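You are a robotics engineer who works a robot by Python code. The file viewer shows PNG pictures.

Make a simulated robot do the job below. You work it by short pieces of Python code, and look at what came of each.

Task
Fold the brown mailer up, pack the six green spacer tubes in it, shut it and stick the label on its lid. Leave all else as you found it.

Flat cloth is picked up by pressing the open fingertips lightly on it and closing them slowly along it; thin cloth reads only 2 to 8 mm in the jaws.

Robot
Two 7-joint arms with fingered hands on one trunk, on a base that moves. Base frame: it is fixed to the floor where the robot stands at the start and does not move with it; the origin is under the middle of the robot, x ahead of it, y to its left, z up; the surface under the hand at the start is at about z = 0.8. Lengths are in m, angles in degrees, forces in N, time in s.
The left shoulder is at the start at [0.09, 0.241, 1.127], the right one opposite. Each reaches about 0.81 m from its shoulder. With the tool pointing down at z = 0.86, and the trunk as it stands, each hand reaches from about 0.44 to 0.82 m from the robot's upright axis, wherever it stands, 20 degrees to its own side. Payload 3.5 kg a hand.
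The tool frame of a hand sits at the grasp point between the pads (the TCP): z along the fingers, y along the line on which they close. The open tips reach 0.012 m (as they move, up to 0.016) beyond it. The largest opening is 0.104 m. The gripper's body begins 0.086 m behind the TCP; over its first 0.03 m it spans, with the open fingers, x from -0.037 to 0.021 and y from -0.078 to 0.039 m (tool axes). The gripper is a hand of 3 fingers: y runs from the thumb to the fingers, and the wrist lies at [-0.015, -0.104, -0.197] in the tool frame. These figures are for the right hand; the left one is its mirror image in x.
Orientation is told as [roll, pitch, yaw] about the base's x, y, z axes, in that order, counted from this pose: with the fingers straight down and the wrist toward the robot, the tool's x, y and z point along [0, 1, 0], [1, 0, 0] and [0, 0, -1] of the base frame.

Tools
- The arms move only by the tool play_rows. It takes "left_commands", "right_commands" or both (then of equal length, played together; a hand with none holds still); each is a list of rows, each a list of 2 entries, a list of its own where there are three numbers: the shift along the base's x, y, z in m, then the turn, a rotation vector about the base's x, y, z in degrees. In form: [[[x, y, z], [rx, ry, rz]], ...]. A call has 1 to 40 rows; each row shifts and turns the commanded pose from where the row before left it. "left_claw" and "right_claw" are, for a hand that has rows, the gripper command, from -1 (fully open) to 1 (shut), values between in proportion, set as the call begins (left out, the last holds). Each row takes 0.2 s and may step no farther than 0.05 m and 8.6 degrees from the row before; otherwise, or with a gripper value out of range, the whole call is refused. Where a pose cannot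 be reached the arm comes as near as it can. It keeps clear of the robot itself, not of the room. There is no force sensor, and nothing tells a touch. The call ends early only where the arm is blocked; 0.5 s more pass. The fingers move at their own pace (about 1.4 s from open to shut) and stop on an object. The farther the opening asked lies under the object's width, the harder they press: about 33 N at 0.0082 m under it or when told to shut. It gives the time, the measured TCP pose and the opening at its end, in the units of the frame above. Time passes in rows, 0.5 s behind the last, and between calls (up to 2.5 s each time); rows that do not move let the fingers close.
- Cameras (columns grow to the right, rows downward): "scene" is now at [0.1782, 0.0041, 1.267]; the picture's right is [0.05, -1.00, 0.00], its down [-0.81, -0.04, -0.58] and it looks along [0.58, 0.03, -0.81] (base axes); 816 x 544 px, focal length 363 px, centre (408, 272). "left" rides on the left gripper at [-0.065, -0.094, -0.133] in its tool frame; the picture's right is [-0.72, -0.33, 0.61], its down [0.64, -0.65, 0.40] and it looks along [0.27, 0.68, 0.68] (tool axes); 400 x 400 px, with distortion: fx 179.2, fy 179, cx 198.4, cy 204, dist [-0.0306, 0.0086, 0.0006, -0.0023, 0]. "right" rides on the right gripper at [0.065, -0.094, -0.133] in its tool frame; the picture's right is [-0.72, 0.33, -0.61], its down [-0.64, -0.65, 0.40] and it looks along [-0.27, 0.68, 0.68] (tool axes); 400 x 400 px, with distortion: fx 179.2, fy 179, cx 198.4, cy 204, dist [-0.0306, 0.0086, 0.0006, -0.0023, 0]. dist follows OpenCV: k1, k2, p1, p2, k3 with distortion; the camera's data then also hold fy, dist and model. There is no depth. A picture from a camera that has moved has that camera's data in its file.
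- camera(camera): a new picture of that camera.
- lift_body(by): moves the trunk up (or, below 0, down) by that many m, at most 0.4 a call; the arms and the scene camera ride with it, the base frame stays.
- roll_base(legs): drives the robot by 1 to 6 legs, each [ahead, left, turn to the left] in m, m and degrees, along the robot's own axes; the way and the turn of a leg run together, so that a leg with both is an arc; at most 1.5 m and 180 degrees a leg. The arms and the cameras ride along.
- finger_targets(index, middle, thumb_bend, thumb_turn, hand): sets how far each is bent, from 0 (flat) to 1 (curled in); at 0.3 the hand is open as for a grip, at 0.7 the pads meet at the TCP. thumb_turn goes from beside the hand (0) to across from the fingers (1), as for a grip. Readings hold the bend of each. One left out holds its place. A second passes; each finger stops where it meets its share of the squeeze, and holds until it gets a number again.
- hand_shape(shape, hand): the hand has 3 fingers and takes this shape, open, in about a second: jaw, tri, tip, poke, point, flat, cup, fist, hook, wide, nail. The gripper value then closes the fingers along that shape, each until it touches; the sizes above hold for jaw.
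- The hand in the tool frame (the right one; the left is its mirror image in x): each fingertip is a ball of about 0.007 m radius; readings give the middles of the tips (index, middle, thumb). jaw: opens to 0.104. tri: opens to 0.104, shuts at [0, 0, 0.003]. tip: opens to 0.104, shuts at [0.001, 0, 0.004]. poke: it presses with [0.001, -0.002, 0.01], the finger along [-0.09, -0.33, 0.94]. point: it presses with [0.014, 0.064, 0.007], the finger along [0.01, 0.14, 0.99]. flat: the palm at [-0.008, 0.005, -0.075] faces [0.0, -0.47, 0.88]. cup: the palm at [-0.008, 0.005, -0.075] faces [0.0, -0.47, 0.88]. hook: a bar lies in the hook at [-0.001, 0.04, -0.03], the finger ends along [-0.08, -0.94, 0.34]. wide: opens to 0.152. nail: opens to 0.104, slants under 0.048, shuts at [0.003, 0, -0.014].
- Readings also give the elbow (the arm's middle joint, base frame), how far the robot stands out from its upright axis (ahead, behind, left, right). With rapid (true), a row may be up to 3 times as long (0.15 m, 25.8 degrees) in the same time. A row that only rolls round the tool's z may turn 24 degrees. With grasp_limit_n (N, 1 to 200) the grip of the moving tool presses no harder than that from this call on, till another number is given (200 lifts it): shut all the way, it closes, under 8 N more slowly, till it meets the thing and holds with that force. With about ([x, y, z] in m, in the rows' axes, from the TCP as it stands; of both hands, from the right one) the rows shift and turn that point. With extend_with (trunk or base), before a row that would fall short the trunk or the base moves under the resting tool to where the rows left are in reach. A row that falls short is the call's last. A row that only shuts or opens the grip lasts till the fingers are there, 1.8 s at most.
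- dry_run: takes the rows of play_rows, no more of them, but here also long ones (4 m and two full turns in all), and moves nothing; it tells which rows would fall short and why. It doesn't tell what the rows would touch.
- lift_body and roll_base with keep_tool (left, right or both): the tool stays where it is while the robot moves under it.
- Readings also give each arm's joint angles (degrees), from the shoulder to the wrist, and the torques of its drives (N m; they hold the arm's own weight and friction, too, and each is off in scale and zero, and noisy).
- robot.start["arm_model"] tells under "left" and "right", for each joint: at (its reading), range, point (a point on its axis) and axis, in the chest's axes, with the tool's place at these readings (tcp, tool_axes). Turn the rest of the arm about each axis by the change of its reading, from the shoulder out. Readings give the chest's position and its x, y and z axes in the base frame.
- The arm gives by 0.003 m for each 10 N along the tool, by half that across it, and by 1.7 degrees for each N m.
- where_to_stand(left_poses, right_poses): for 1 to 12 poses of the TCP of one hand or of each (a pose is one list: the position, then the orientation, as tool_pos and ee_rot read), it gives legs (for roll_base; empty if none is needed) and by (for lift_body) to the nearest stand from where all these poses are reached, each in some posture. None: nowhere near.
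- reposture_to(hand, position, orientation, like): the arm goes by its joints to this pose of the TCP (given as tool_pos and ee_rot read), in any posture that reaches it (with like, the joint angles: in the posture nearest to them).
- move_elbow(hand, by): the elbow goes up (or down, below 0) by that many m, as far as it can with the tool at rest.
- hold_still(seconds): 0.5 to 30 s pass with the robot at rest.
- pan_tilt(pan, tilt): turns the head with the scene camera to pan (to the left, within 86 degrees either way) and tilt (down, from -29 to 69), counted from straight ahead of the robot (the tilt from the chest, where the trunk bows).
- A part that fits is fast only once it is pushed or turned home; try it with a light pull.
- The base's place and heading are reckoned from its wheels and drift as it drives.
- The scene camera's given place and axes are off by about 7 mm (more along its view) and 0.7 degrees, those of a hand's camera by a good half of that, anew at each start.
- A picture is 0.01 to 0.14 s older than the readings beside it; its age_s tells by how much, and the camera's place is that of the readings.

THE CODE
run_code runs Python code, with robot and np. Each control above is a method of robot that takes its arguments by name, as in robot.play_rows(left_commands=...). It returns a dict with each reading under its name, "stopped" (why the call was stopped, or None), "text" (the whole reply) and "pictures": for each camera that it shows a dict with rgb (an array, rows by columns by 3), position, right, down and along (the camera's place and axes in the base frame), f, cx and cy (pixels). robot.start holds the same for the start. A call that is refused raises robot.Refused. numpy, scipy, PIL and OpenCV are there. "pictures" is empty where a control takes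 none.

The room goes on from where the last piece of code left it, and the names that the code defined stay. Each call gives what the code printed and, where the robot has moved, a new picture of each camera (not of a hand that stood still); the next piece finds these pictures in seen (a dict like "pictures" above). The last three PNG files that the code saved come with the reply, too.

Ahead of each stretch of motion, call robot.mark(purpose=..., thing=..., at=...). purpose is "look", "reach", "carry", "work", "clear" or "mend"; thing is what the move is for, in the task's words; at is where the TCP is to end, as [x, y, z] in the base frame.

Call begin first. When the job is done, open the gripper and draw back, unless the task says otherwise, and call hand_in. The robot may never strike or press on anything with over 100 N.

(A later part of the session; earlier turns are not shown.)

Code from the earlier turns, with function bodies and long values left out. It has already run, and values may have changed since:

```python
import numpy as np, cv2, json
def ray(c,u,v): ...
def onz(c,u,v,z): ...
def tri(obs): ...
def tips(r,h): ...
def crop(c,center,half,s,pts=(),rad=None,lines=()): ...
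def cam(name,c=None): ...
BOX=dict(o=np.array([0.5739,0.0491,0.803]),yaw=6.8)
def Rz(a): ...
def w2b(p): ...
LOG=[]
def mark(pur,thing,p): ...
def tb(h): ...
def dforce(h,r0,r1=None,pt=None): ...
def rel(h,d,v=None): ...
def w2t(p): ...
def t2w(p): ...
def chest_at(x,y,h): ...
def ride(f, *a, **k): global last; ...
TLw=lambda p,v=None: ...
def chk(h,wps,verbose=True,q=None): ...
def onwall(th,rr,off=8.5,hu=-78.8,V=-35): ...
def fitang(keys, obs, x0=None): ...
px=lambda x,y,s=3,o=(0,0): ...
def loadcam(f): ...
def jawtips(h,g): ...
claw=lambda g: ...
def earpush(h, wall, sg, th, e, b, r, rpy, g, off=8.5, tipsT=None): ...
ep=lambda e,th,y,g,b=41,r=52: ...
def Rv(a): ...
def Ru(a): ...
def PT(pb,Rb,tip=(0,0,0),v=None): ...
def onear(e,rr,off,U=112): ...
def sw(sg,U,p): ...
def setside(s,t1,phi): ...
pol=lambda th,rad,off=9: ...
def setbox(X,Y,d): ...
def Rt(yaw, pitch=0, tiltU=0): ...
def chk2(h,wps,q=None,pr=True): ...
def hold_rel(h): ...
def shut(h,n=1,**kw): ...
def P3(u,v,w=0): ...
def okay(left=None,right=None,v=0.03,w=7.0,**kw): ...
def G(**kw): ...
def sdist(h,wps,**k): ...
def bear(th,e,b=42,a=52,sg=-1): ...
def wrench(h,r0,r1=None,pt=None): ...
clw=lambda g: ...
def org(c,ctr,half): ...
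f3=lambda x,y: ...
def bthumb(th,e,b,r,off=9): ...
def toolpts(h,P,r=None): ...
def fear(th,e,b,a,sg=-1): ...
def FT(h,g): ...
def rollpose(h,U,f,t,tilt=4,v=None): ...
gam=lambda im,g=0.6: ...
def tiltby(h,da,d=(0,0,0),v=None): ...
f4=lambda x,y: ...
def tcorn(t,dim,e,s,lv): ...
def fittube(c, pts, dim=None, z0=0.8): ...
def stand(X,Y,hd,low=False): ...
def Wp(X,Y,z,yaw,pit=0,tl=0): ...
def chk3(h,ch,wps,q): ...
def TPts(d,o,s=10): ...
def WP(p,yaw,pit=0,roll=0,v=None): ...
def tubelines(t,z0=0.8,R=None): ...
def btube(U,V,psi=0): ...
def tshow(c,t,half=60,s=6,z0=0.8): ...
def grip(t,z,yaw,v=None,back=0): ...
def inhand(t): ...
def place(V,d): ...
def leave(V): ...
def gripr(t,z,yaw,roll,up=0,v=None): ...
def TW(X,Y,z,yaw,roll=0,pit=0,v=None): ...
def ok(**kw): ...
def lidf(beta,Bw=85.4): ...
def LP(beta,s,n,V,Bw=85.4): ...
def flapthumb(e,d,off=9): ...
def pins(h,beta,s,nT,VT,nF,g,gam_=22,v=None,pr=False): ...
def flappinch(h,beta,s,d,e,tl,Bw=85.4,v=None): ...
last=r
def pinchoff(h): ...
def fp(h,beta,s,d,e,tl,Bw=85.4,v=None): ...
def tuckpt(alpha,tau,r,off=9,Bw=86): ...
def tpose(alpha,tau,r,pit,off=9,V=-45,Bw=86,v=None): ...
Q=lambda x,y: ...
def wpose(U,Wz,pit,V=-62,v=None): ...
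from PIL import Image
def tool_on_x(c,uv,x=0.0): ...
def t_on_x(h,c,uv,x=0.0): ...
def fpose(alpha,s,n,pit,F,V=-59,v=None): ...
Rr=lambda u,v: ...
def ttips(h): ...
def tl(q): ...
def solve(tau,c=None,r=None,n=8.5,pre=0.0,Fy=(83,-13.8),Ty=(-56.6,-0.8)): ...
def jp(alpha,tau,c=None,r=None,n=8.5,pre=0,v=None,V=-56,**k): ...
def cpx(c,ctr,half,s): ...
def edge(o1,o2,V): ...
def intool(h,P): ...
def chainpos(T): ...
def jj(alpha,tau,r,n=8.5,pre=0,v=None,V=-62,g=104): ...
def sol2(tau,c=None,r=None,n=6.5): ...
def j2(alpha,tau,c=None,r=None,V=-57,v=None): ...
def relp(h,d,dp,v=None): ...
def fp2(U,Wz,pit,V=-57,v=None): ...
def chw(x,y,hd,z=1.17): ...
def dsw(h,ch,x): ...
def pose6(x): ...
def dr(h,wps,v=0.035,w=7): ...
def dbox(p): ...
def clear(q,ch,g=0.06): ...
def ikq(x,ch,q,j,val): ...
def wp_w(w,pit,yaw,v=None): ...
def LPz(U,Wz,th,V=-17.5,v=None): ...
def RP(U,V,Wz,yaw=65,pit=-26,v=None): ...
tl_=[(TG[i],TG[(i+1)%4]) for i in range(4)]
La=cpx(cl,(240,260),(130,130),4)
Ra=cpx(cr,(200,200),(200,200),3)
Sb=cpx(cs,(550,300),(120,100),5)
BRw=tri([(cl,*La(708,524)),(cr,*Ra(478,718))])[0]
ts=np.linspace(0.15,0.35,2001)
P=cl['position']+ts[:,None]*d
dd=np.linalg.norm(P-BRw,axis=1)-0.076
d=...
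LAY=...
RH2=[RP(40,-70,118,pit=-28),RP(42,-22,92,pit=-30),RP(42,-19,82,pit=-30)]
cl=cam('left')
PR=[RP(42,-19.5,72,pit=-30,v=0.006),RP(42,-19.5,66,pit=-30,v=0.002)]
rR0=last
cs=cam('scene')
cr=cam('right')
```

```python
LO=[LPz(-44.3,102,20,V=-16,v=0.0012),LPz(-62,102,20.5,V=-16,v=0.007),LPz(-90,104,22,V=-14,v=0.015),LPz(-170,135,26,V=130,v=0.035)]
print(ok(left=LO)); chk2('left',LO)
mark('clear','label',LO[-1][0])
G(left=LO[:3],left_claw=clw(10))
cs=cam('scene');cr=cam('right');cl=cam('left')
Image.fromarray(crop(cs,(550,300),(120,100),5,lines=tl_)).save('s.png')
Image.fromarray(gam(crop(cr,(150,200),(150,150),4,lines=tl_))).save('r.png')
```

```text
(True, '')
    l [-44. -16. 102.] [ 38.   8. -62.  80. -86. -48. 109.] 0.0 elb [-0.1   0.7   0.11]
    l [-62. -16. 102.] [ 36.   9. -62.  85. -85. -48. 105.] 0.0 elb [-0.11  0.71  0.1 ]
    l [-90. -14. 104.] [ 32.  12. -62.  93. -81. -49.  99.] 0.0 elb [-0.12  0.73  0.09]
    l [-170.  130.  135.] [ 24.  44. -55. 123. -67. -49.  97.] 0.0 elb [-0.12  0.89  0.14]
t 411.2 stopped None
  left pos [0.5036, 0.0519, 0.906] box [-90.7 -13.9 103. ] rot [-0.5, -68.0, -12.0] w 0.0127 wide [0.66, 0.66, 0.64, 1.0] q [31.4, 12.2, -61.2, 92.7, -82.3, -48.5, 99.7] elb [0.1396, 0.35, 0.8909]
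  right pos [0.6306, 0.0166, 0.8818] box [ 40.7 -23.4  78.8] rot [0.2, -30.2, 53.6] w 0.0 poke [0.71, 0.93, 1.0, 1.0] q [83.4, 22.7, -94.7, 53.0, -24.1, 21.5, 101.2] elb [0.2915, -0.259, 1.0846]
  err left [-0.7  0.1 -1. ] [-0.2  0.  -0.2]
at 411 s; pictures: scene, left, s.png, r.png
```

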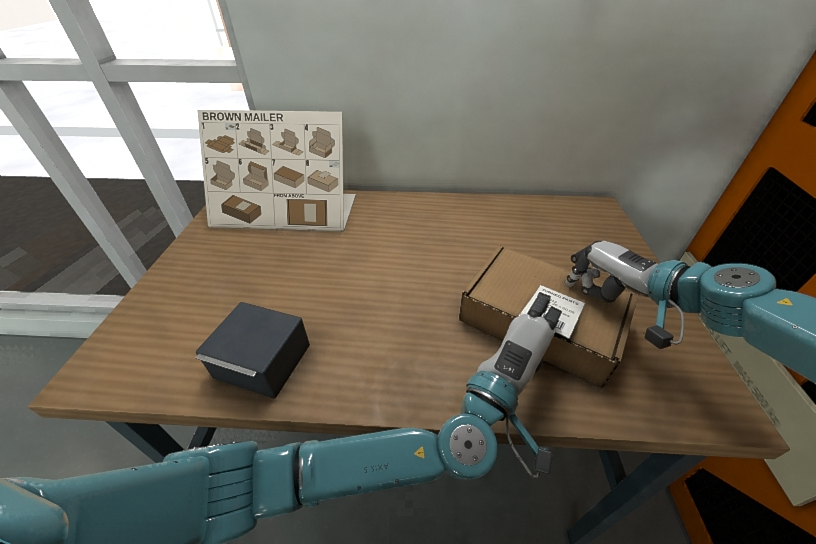

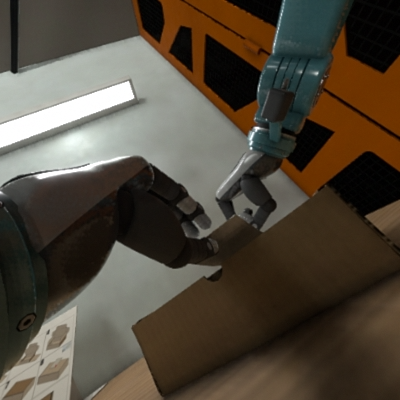

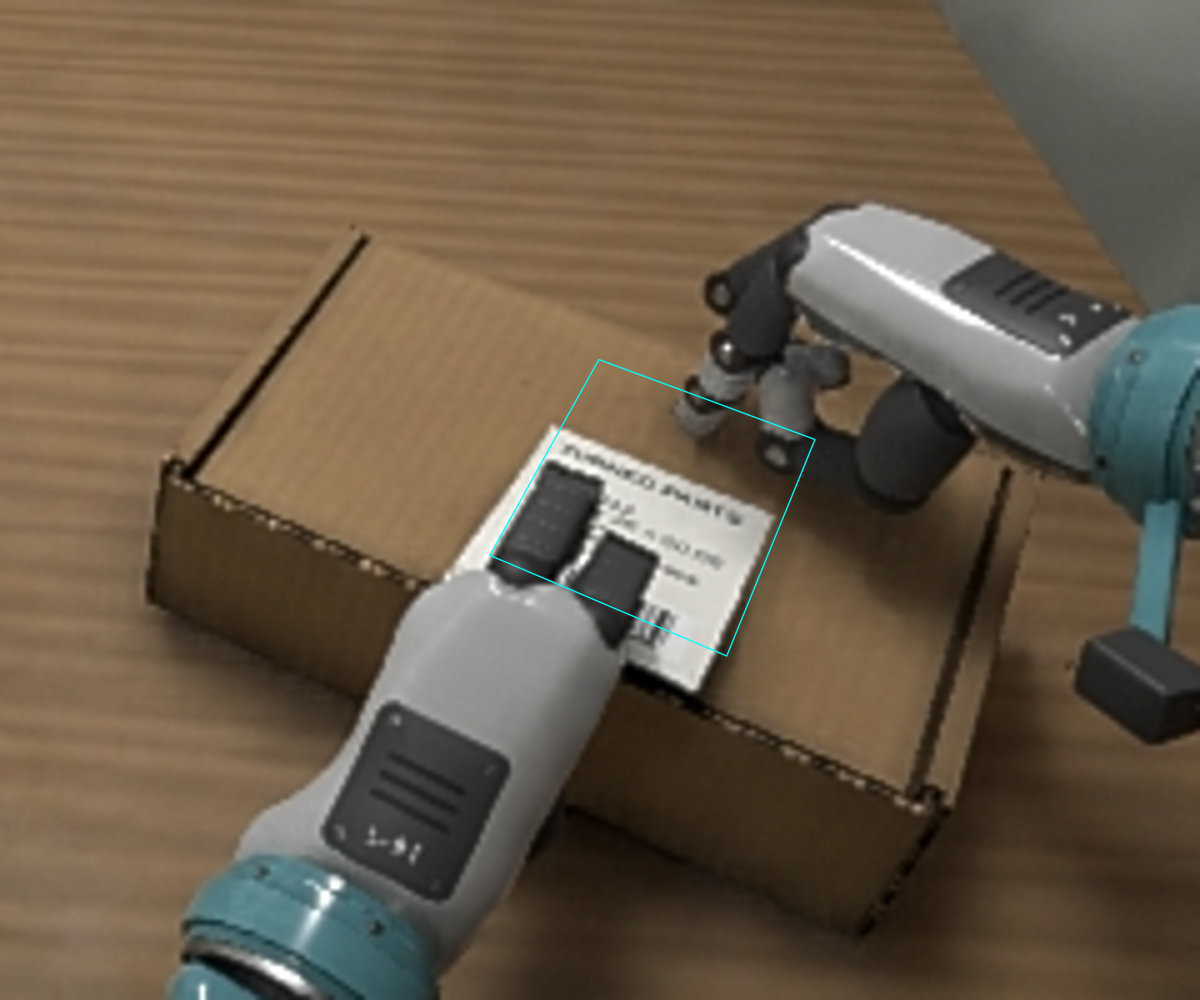

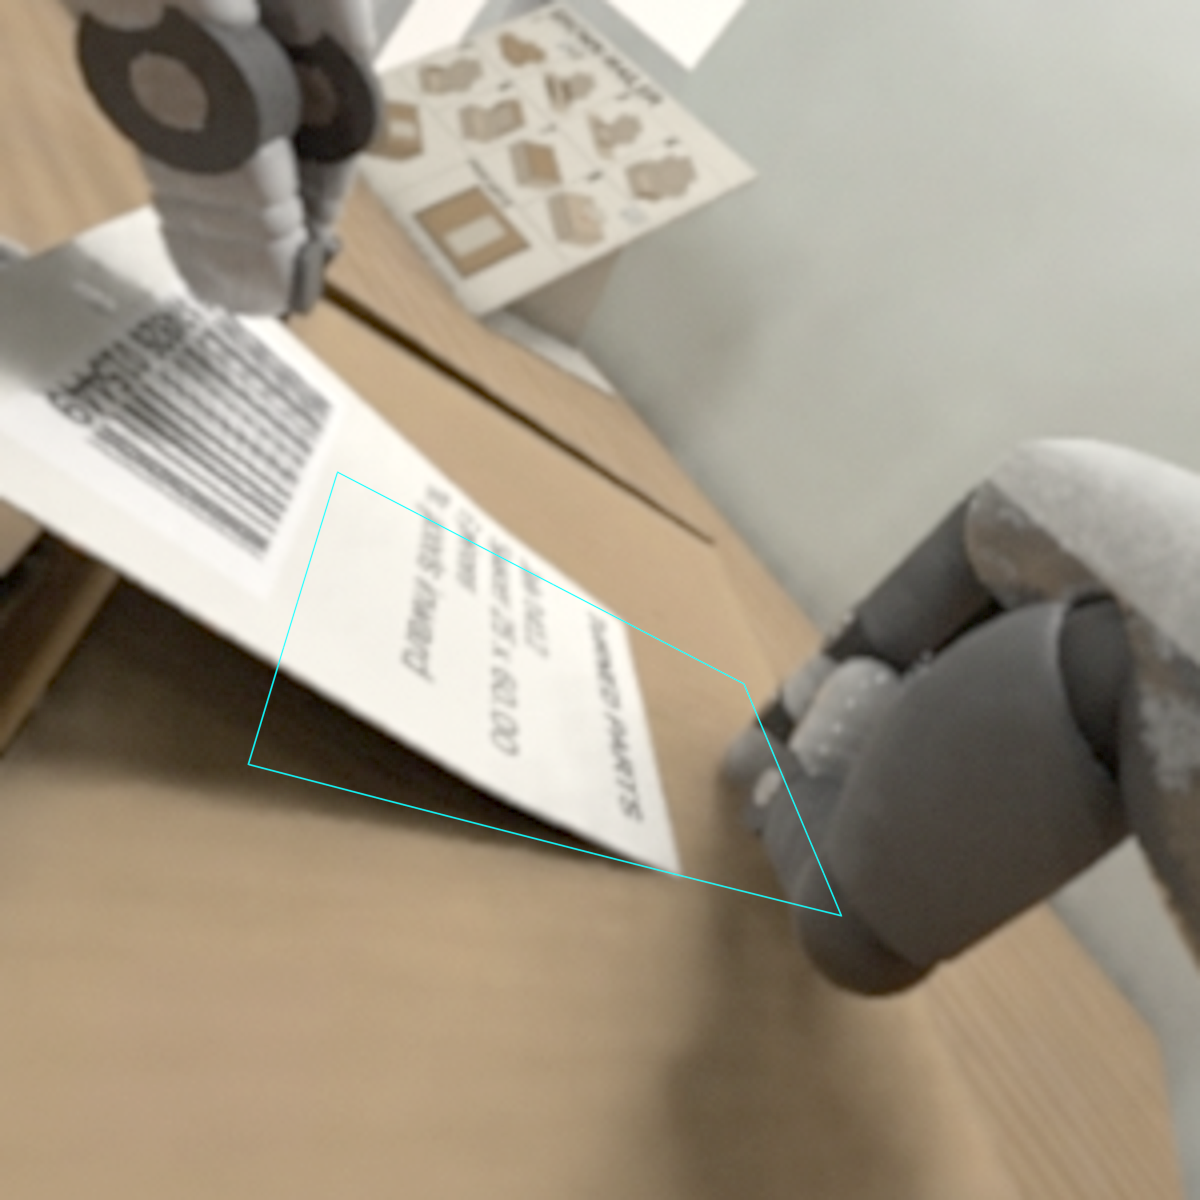

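```python
print(ttips('left'),tb('left'),tb('right'),dforce('right',rR0))
Image.fromarray(gam(crop(cl,(215,235),(50,45),11,pts=list(tips(last,'left')),rad=0.007))).save('l.png')
Image.fromarray(gam(crop(cr,(70,130),(70,70),8,pts=list(tips(last,'left')),rad=0.007))).save('r.png')
Image.fromarray(crop(cs,(555,310),(45,40),12)).save('s.png')
print(last['text'][:900])
```

```text
[[ -6.2  11.6   3.9]
 [ 11.1  12.    3.7]
 [ -0.6 -15.6   2.6]] [[-82.9 -20.3 112.3]
 [-82.6  -3.  112.7]
 [-94.2 -14.5  87.6]] [[ 39.6 -19.9  76.2]
 [ 36.9 -51.8 117. ]
 [ 25.2 -42.4 112.4]] [ 1.3  1.  -3.9]
t: 411.2
left_tool_pos: [0.5036, 0.0519, 0.906]
left_ee_rot: [-0.5, -68.0, -12.0]
left_gripper_width: 0.0127
left_shape: wide
left_bend: [0.66, 0.66, 0.64, 1.0]
left_fingertips: [[-0.0062, 0.0116, 0.0039], [0.0111, 0.012, 0.0037], [-0.0006, -0.0156, 0.0026]]
left_joint angles: [31.4, 12.2, -61.2, 92.7, -82.3, -48.5, 99.7]
left_joint torques: [6.86, -2.68, 2.69, 3.81, -0.68, -0.16, 0.19]
left_elbow: [0.1396, 0.35, 0.8909]
right_tool_pos: [0.6306, 0.0166, 0.8818]
right_ee_rot: [0.2, -30.2, 53.6]
right_gripper_width: 0.0
right_shape: poke
right_bend: [0.71, 0.93, 1.0, 1.0]
right_fingertips: [[0.0025, 0.0011, 0.0036], [-0.0084, -0.0044, -0.0468], [0.0062, -0.0036, -0.041]]
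right_joint angles: [83.4, 22.7, -94.7, 53.0, -24.1, 21.5, 101.2]
right_joint torques: [10.67, 0.12, 2.67, 0.31, 0.05, -0.39, 0.03]
right_elbow: [0.2915, -0.259, 1.0846]
left joints allow a turn about the tool's z of: [150
at 411 s; pictures: l.png, r.png, s.png
```

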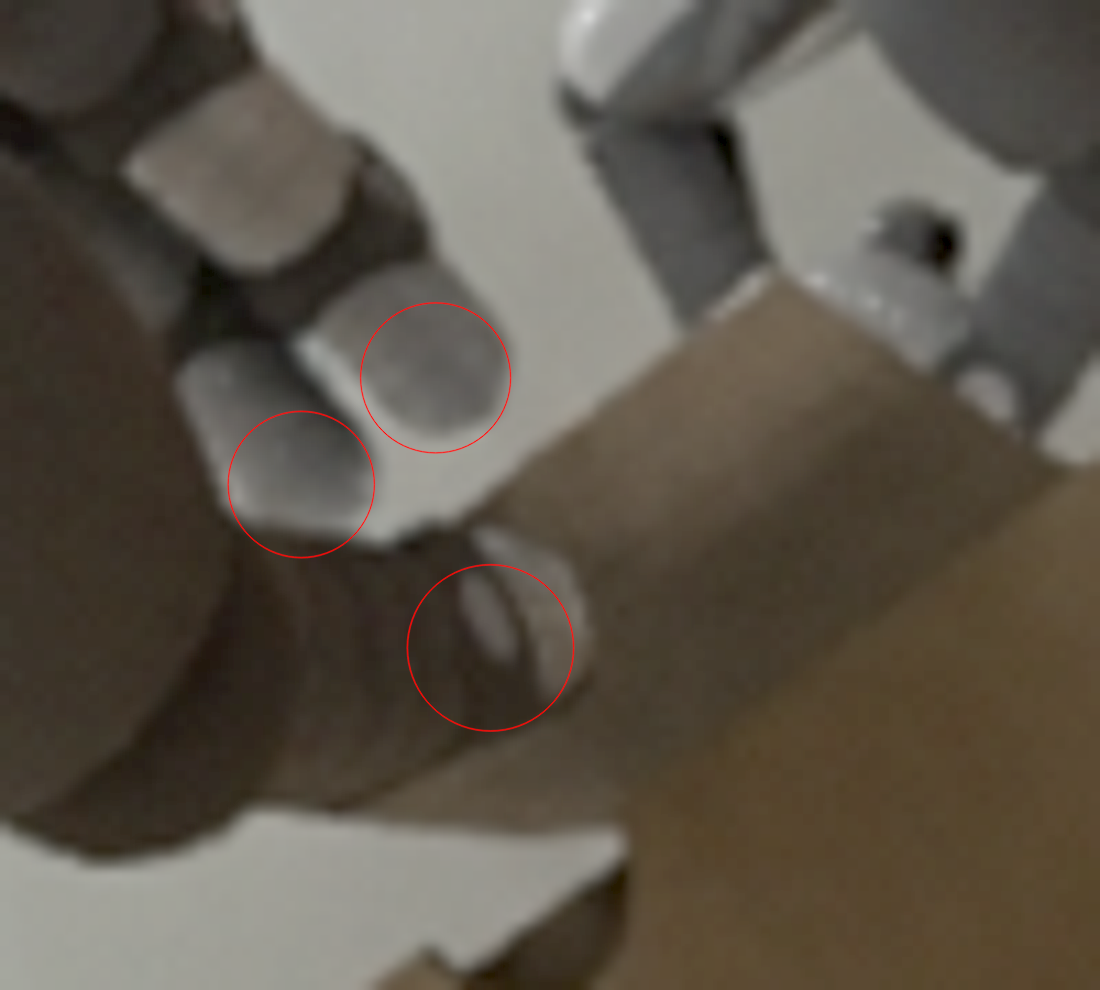

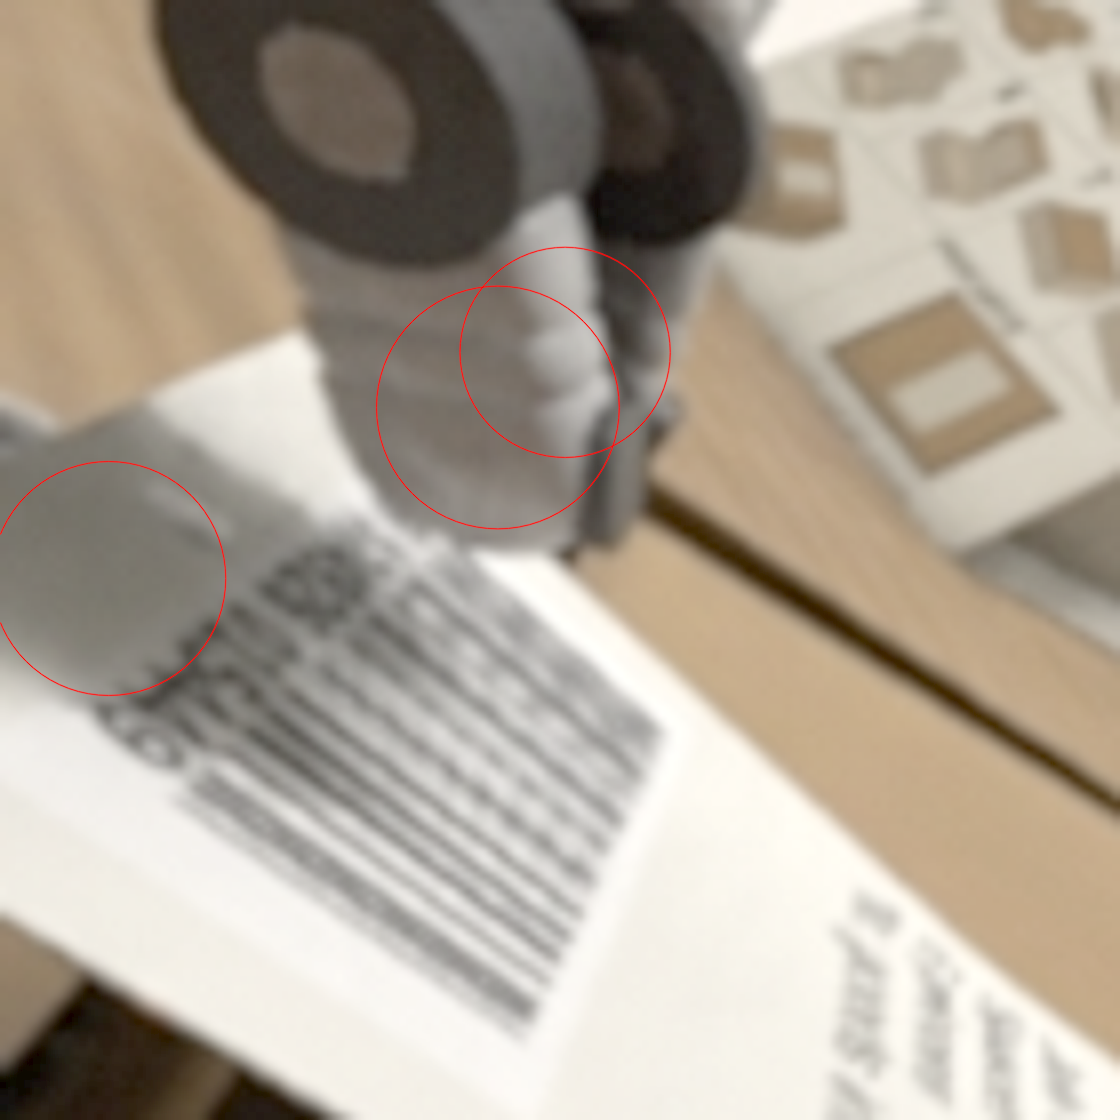

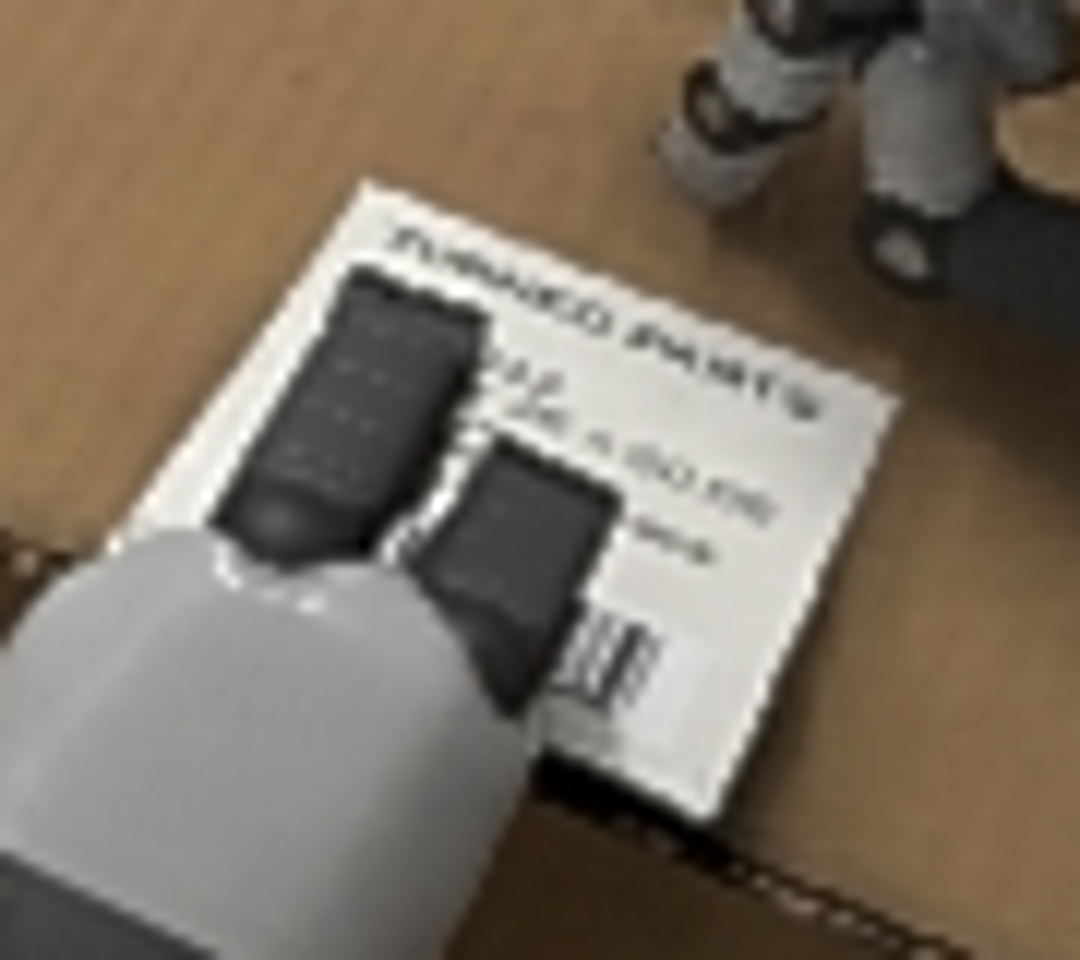

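```python
La=cpx(cl,(215,235),(50,45),11);Sb=cpx(cs,(555,310),(45,40),12);Rb_=cpx(cr,(150,200),(150,150),4)
p,e=tri([(cs,*Sb(715,824)),(cl,*La(775,266))]);print('FR',(w2b(p)*1000).round(1),e,intool('left',p))
p,e=tri([(cs,*Sb(903,402)),(cr,*Rb_(684,876))]);print('BR',(w2b(p)*1000).round(1),e,intool('left',p))
for uv in [(903,402),(365,178)]: print((w2b(onz(cs,*Sb(*uv),0.874))*1000).round(1))
for uv in [(684,876),(627,620)]: print((w2b(onz(cr,*Rb_(*uv),0.874))*1000).round(1))
for i,r_ in enumerate(LOG[-4:]): print(r_['t'],r_['right_tool_pos'],r_['chest position'],r_['right_joint torques'])
```

```text
FR [-100.3  -53.5   96.4] [array([0.5, 0.1]), array([-0.5,  0.5])] [-39.7  -9.5  -5.6]
BR [ 13.4 -55.2  69.5] [array([-0.,  0.]), array([ 0.1, -0. ])] [-39.2   8.1 109.9]
[ 11.8 -55.2  71. ]
[14.8 22.2 71. ]
[ 11.6 -56.7  71. ]
[14.6 21.  71. ]
405.1 [0.6037, -0.068, 0.9478] [-0.0054, 0.0705, 1.1697] [11.15, -0.55, 4.33, -1.22, 0.49, -0.38, 0.11]
407.2 [0.6319, 0.0194, 0.8953] [-0.0055, 0.0705, 1.1697] [12.42, 0.43, 3.8, 0.74, 0.46, -0.35, 0.15]
408.6 [0.6317, 0.0176, 0.8835] [-0.0065, 0.0713, 1.1685] [10.17, 0.86, 2.33, 0.05, -0.07, -0.36, 0.02]
411.2 [0.6306, 0.0166, 0.8818] [-0.0065, 0.0712, 1.1684] [10.67, 0.12, 2.67, 0.31, 0.05, -0.39, 0.03]
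at 411 s; pictures: none, as the robot has not moved
```

```python
mark('mend','label',LPz(-46,99,20)[0])
G(right=[RP(44,-21,85,pit=-30,v=0.01),RP(48,-30,118,pit=-30,v=0.012)],left=[rel('left',(0.5,0,-4))],left_claw=1,grasp_limit_n=8)
print(ttips('left'),tb('left'))
cs=cam('scene');cl=cam('left');cr=cam('right')
Image.fromarray(gam(crop(cl,(215,235),(50,45),11,pts=list(tips(last,'left')),rad=0.007))).save('l.png')
Image.fromarray(gam(crop(cr,(150,200),(150,150),4,lines=tl_))).save('r.png')
Image.fromarray(crop(cs,(555,310),(45,40),12)).save('s.png')
```

```text
t 412.7 stopped None
  left pos [0.5045, 0.0512, 0.9024] box [-89.7 -14.4  99.4] rot [-0.5, -68.0, -11.9] w 0.0031 wide [0.71, 0.71, 0.67, 1.0] q [31.5, 12.1, -61.3, 91.9, -82.8, -48.5, 100.5] elb [0.1418, 0.3484, 0.8955]
  right pos [0.6353, 0.0051, 0.9324] box [ 47.6 -33.8 129.4] rot [0.3, -29.9, 53.6] w 0.0 poke [0.71, 0.93, 1.0, 1.0] q [91.1, 26.0, -99.6, 58.0, -24.1, 21.7, 108.0] elb [0.2922, -0.2759, 1.1208]
  err left [-0.2 -0.4 -0.6] [-0.2  0.  -0.1]
  err right [ 0.1 -0.4  1.7] [0.1 0.3 0.1]
[[ -6.3   1.1   2.8]
 [ 11.5   5.    2.7]
 [ -0.3 -10.    2. ]] [[-86.8 -20.8  99.4]
 [-85.2  -3.  103. ]
 [-91.6 -14.7  89.4]]
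at 413 s; pictures: scene, right, left, l.png, r.png, s.png
```

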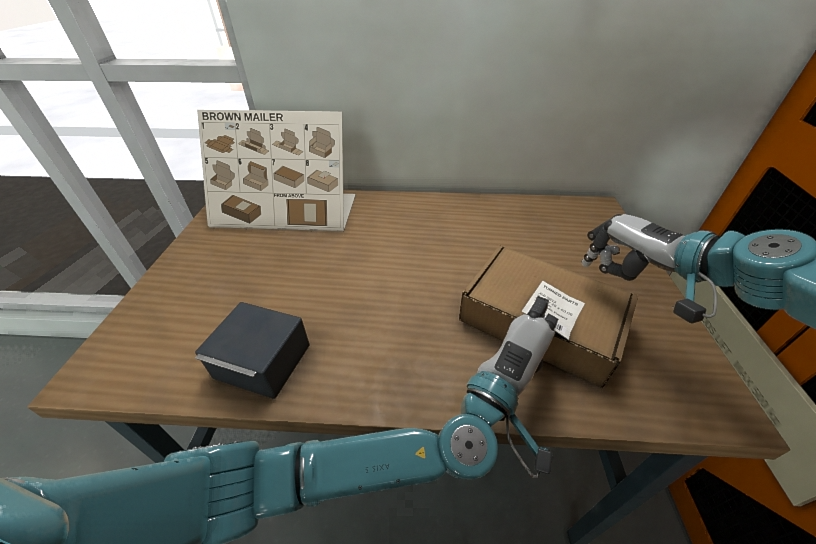

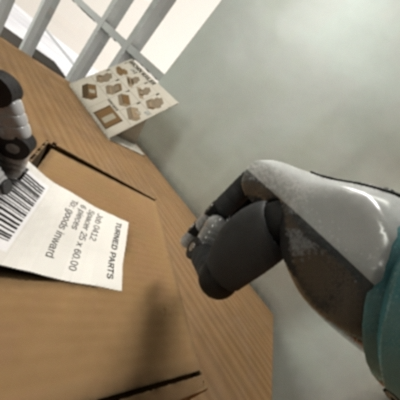

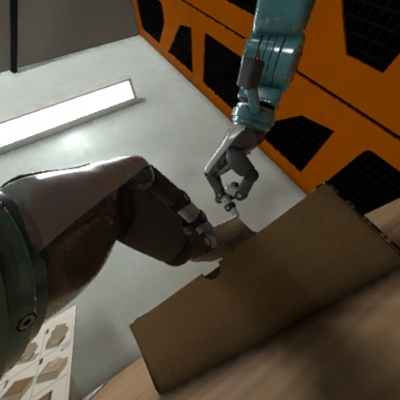

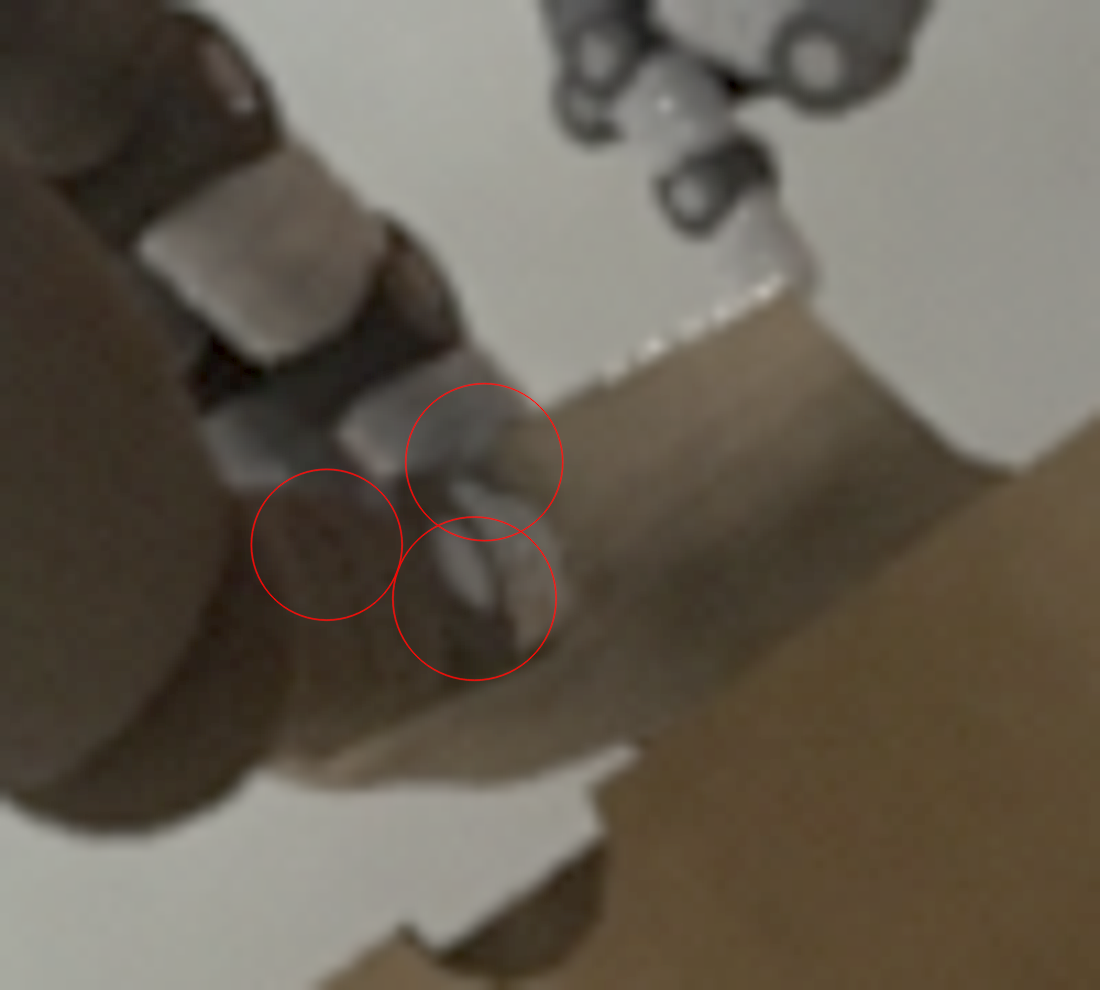

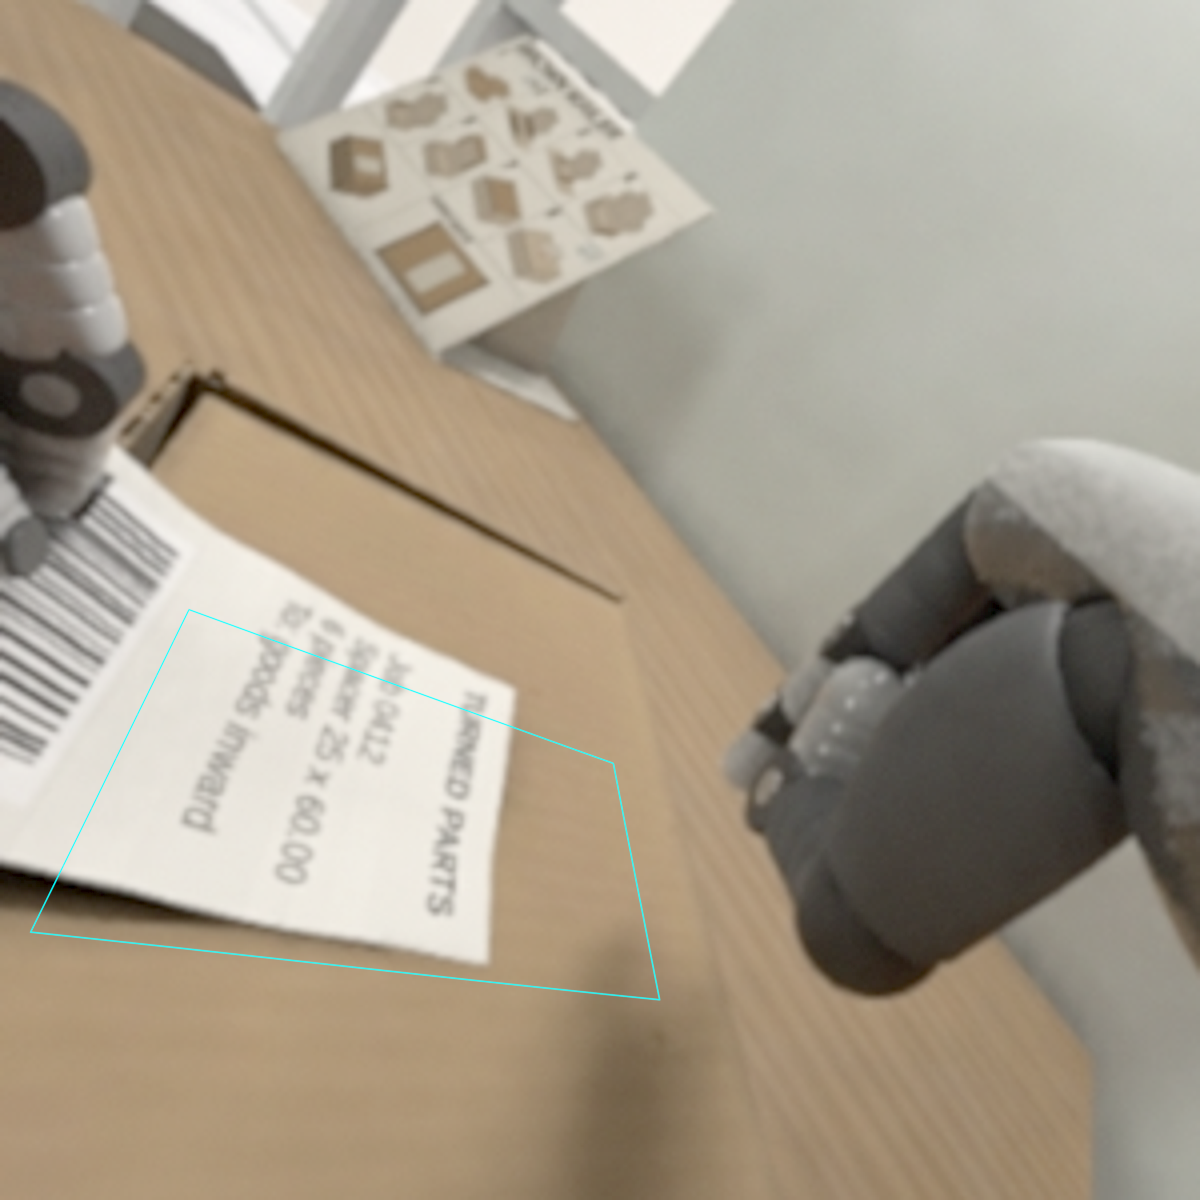

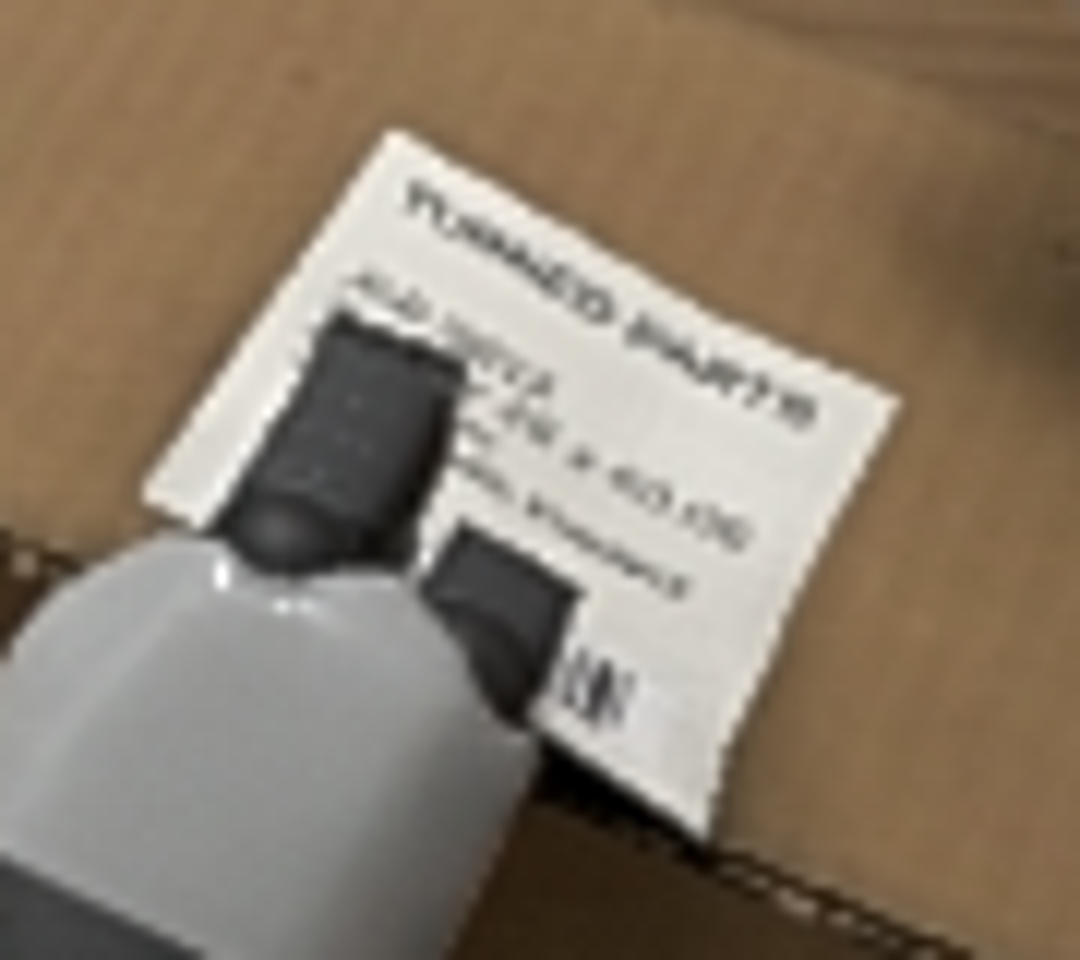

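```python
HV=[LPz(-82,120,20,V=-15,v=0.012),LPz(-62,143,18,V=-15.5,v=0.015),LPz(-30,146,18,V=-16,v=0.015)]
mark('mend','label',LPz(-46,99,20)[0])
G(left=HV)
print(ttips('left'),tb('left'))
cs=cam('scene');cl=cam('left');cr=cam('right')
Image.fromarray(gam(crop(cl,(240,250),(70,70),8))).save('l.png')
Image.fromarray(gam(crop(cr,(130,190),(110,110),5,lines=tl_))).save('r.png')
Image.fromarray(crop(cs,(565,290),(50,45),11,lines=tl_)).save('s.png')
```

```text
t 414.5 stopped None
  left pos [0.5623, 0.0394, 0.9479] box [-30.7 -14.6 144.9] rot [0.2, -72.2, -12.7] w 0.0 wide [0.71, 0.71, 0.67, 1.0] q [40.2, 7.2, -58.5, 82.9, -83.4, -44.8, 103.9] elb [0.1836, 0.3243, 0.9127]
  right pos [0.6353, 0.0051, 0.9326] box [ 47.6 -33.8 129.6] rot [0.3, -29.9, 53.6] w 0.0 poke [0.71, 0.93, 1.0, 1.0] q [91.1, 26.0, -99.6, 57.9, -24.1, 21.7, 108.0] elb [0.293, -0.2739, 1.1251]
  err left [-0.7  1.4 -1.1] [ 0.  -0.2 -0.2]
[[ -6.2  -0.2   3.2]
 [ 11.    4.    3.4]
 [  0.7 -10.2   2.1]] [[-27.9 -20.8 143.7]
 [-26.1  -3.7 147.7]
 [-31.8 -13.9 134.5]]
at 414 s; pictures: scene, left, l.png, r.png, s.png
```

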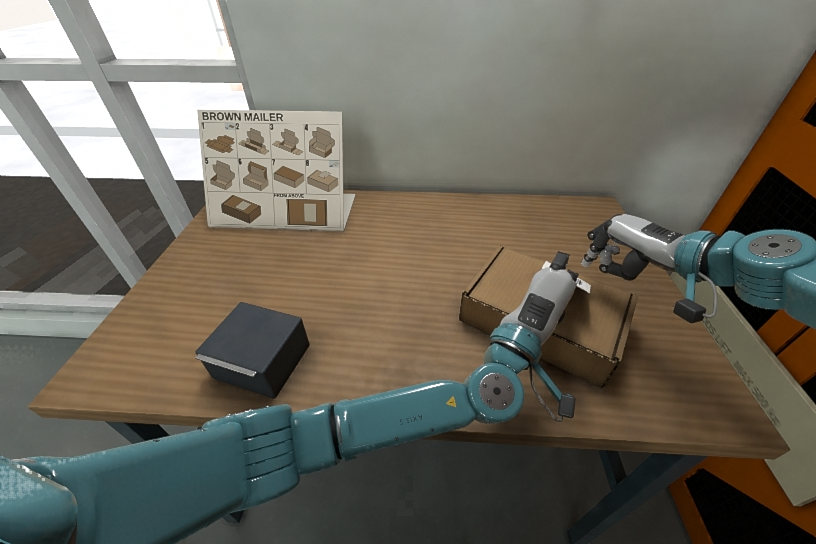

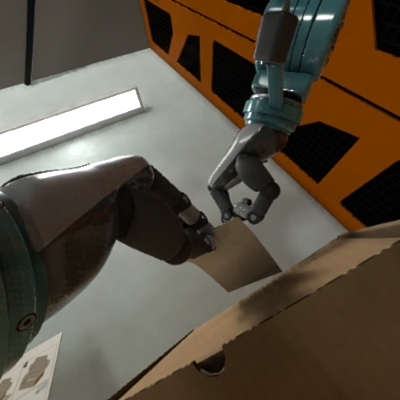

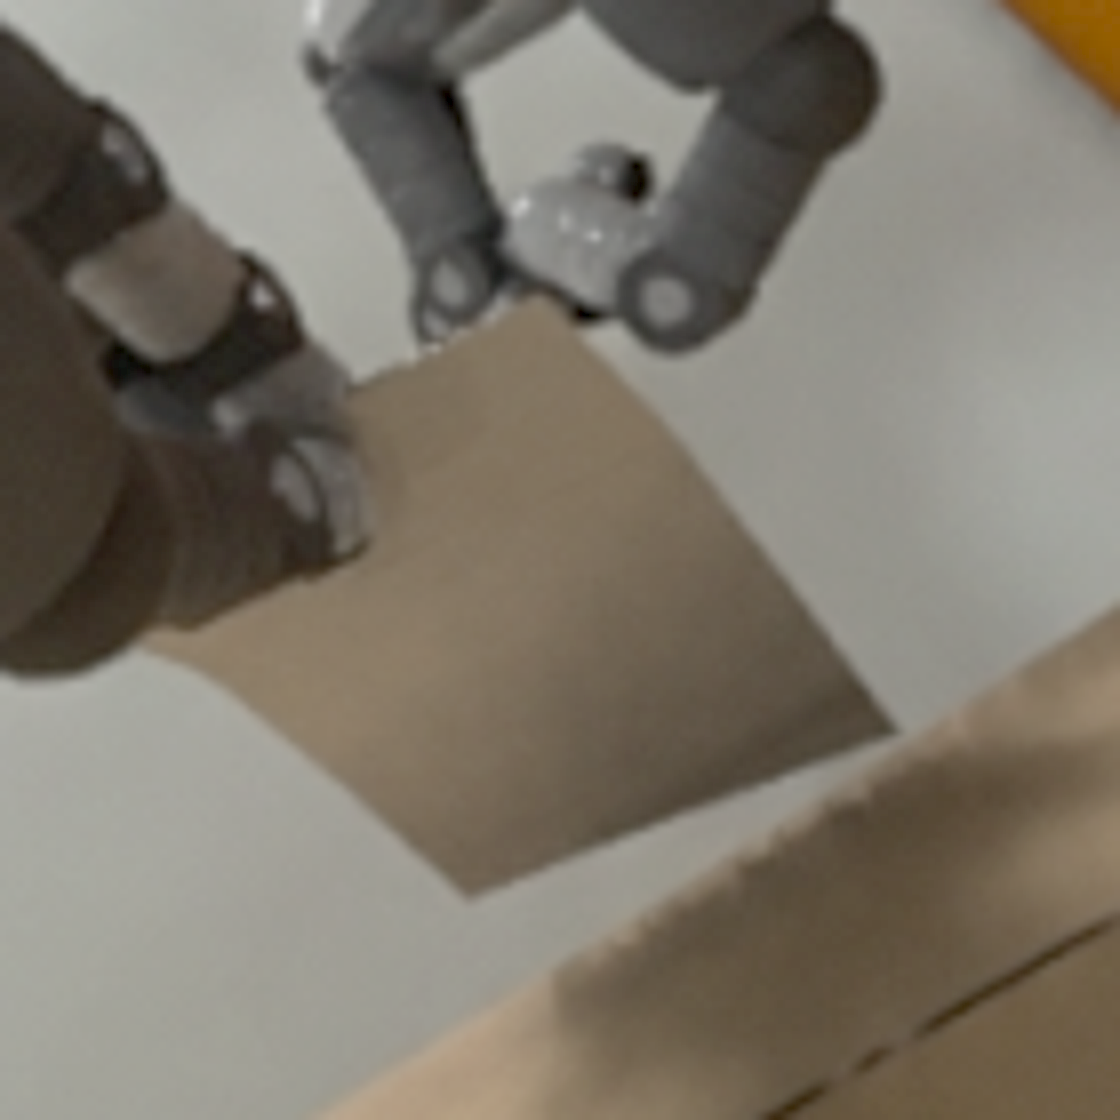

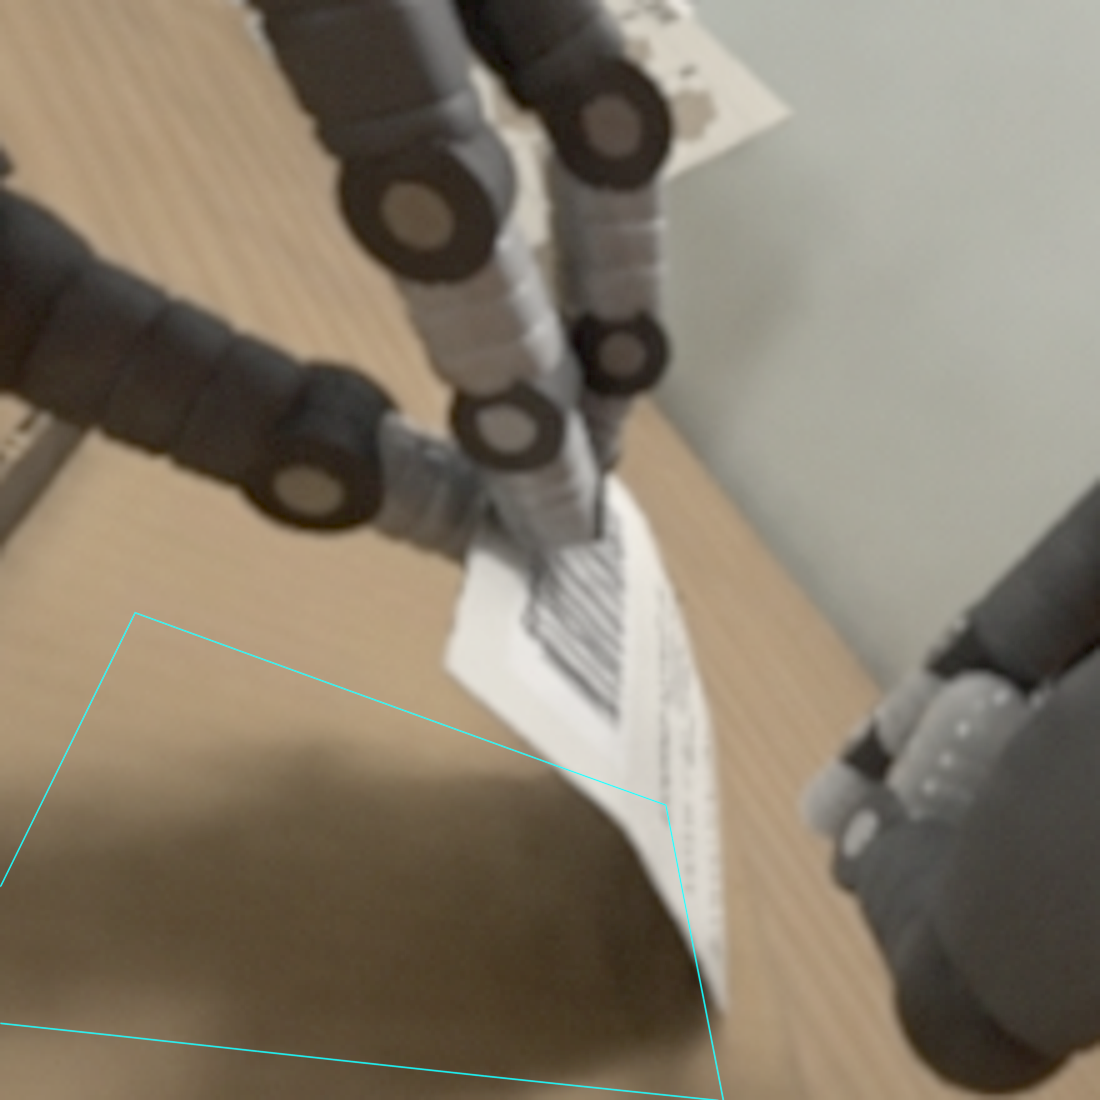

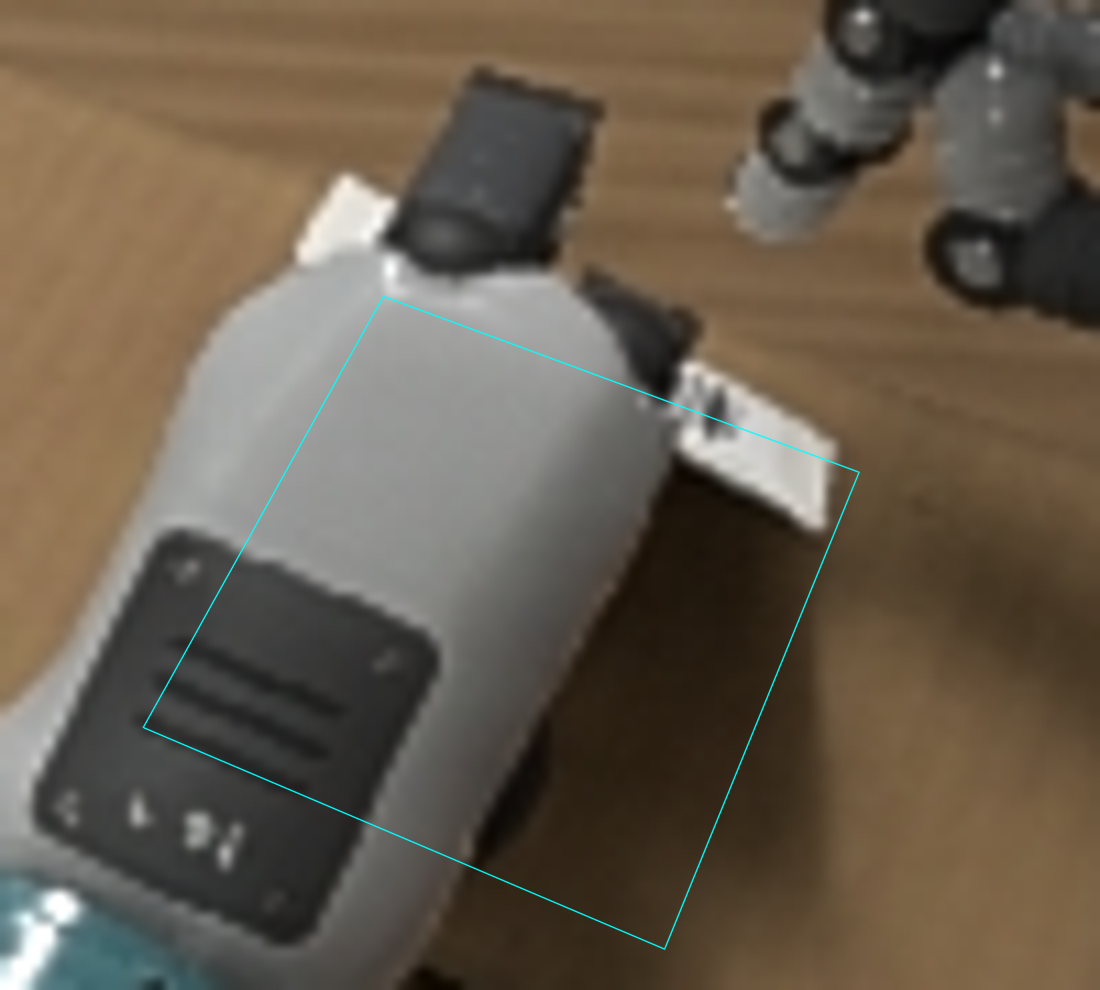

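```python
La=cpx(cl,(240,250),(70,70),8);Ra=cpx(cr,(130,190),(110,110),5);Sb=cpx(cs,(565,290),(50,45),11)
Q={}
for nm,o in [('BR',[(cl,*La(903,733)),(cr,*Ra(724,1018))]),('BL',[(cl,*La(470,901)),(cr,*Ra(708,715))]),('FR',[(cl,*La(535,292)),(cr,*Ra(443,666)),(cs,*Sb(824,533))]),('kR',[(cl,*La(668,428)),(cr,*Ra(622,830)),(cs,*Sb(836,445))]),('kL',[(cl,*La(215,678)),(cs,*Sb(343,172))])]:
    p,e=tri(o);Q[nm]=intool('left',p);print(nm,(w2b(p)*1000).round(1),e,Q[nm])
print(np.linalg.norm(Q['BR']-Q['BL']),np.linalg.norm(Q['FR']-Q['kR']),np.linalg.norm(Q['BR']-Q['kR']),np.linalg.norm(Q['kL']-Q['kR']))
```

```text
BR [ 56.5 -43.9  76.1] [array([-0.9, -0. ]), array([-0.2,  1.1])] [-27.7 -38.6 104.6]
BL [57.3 30.8 90.8] [array([-1.6, -0.5]), array([-0.2,  1.7])] [ 47.1 -24.9  99.6]
FR [-37.3 -53.5 136.6] [array([-0.7,  0. ]), array([-1.1,  1.3]), array([ 0.2, -0.3])] [-39.   -9.7  -3. ]
kR [ -2.1 -51.5 122.1] [array([-0.5,  0.2]), array([0.4, 0.1]), array([0.2, 0.2])] [-36.4 -12.7  34.9]
kL [  5.4  24.1 132.9] [array([-0.3,  0.3]), array([ 0.3, -0. ])] [39.3 -0.6 37.4]
76.20846409684425 38.10734837272202 74.86380968131397 76.70169489652753
at 414 s; pictures: none, as the robot has not moved
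```

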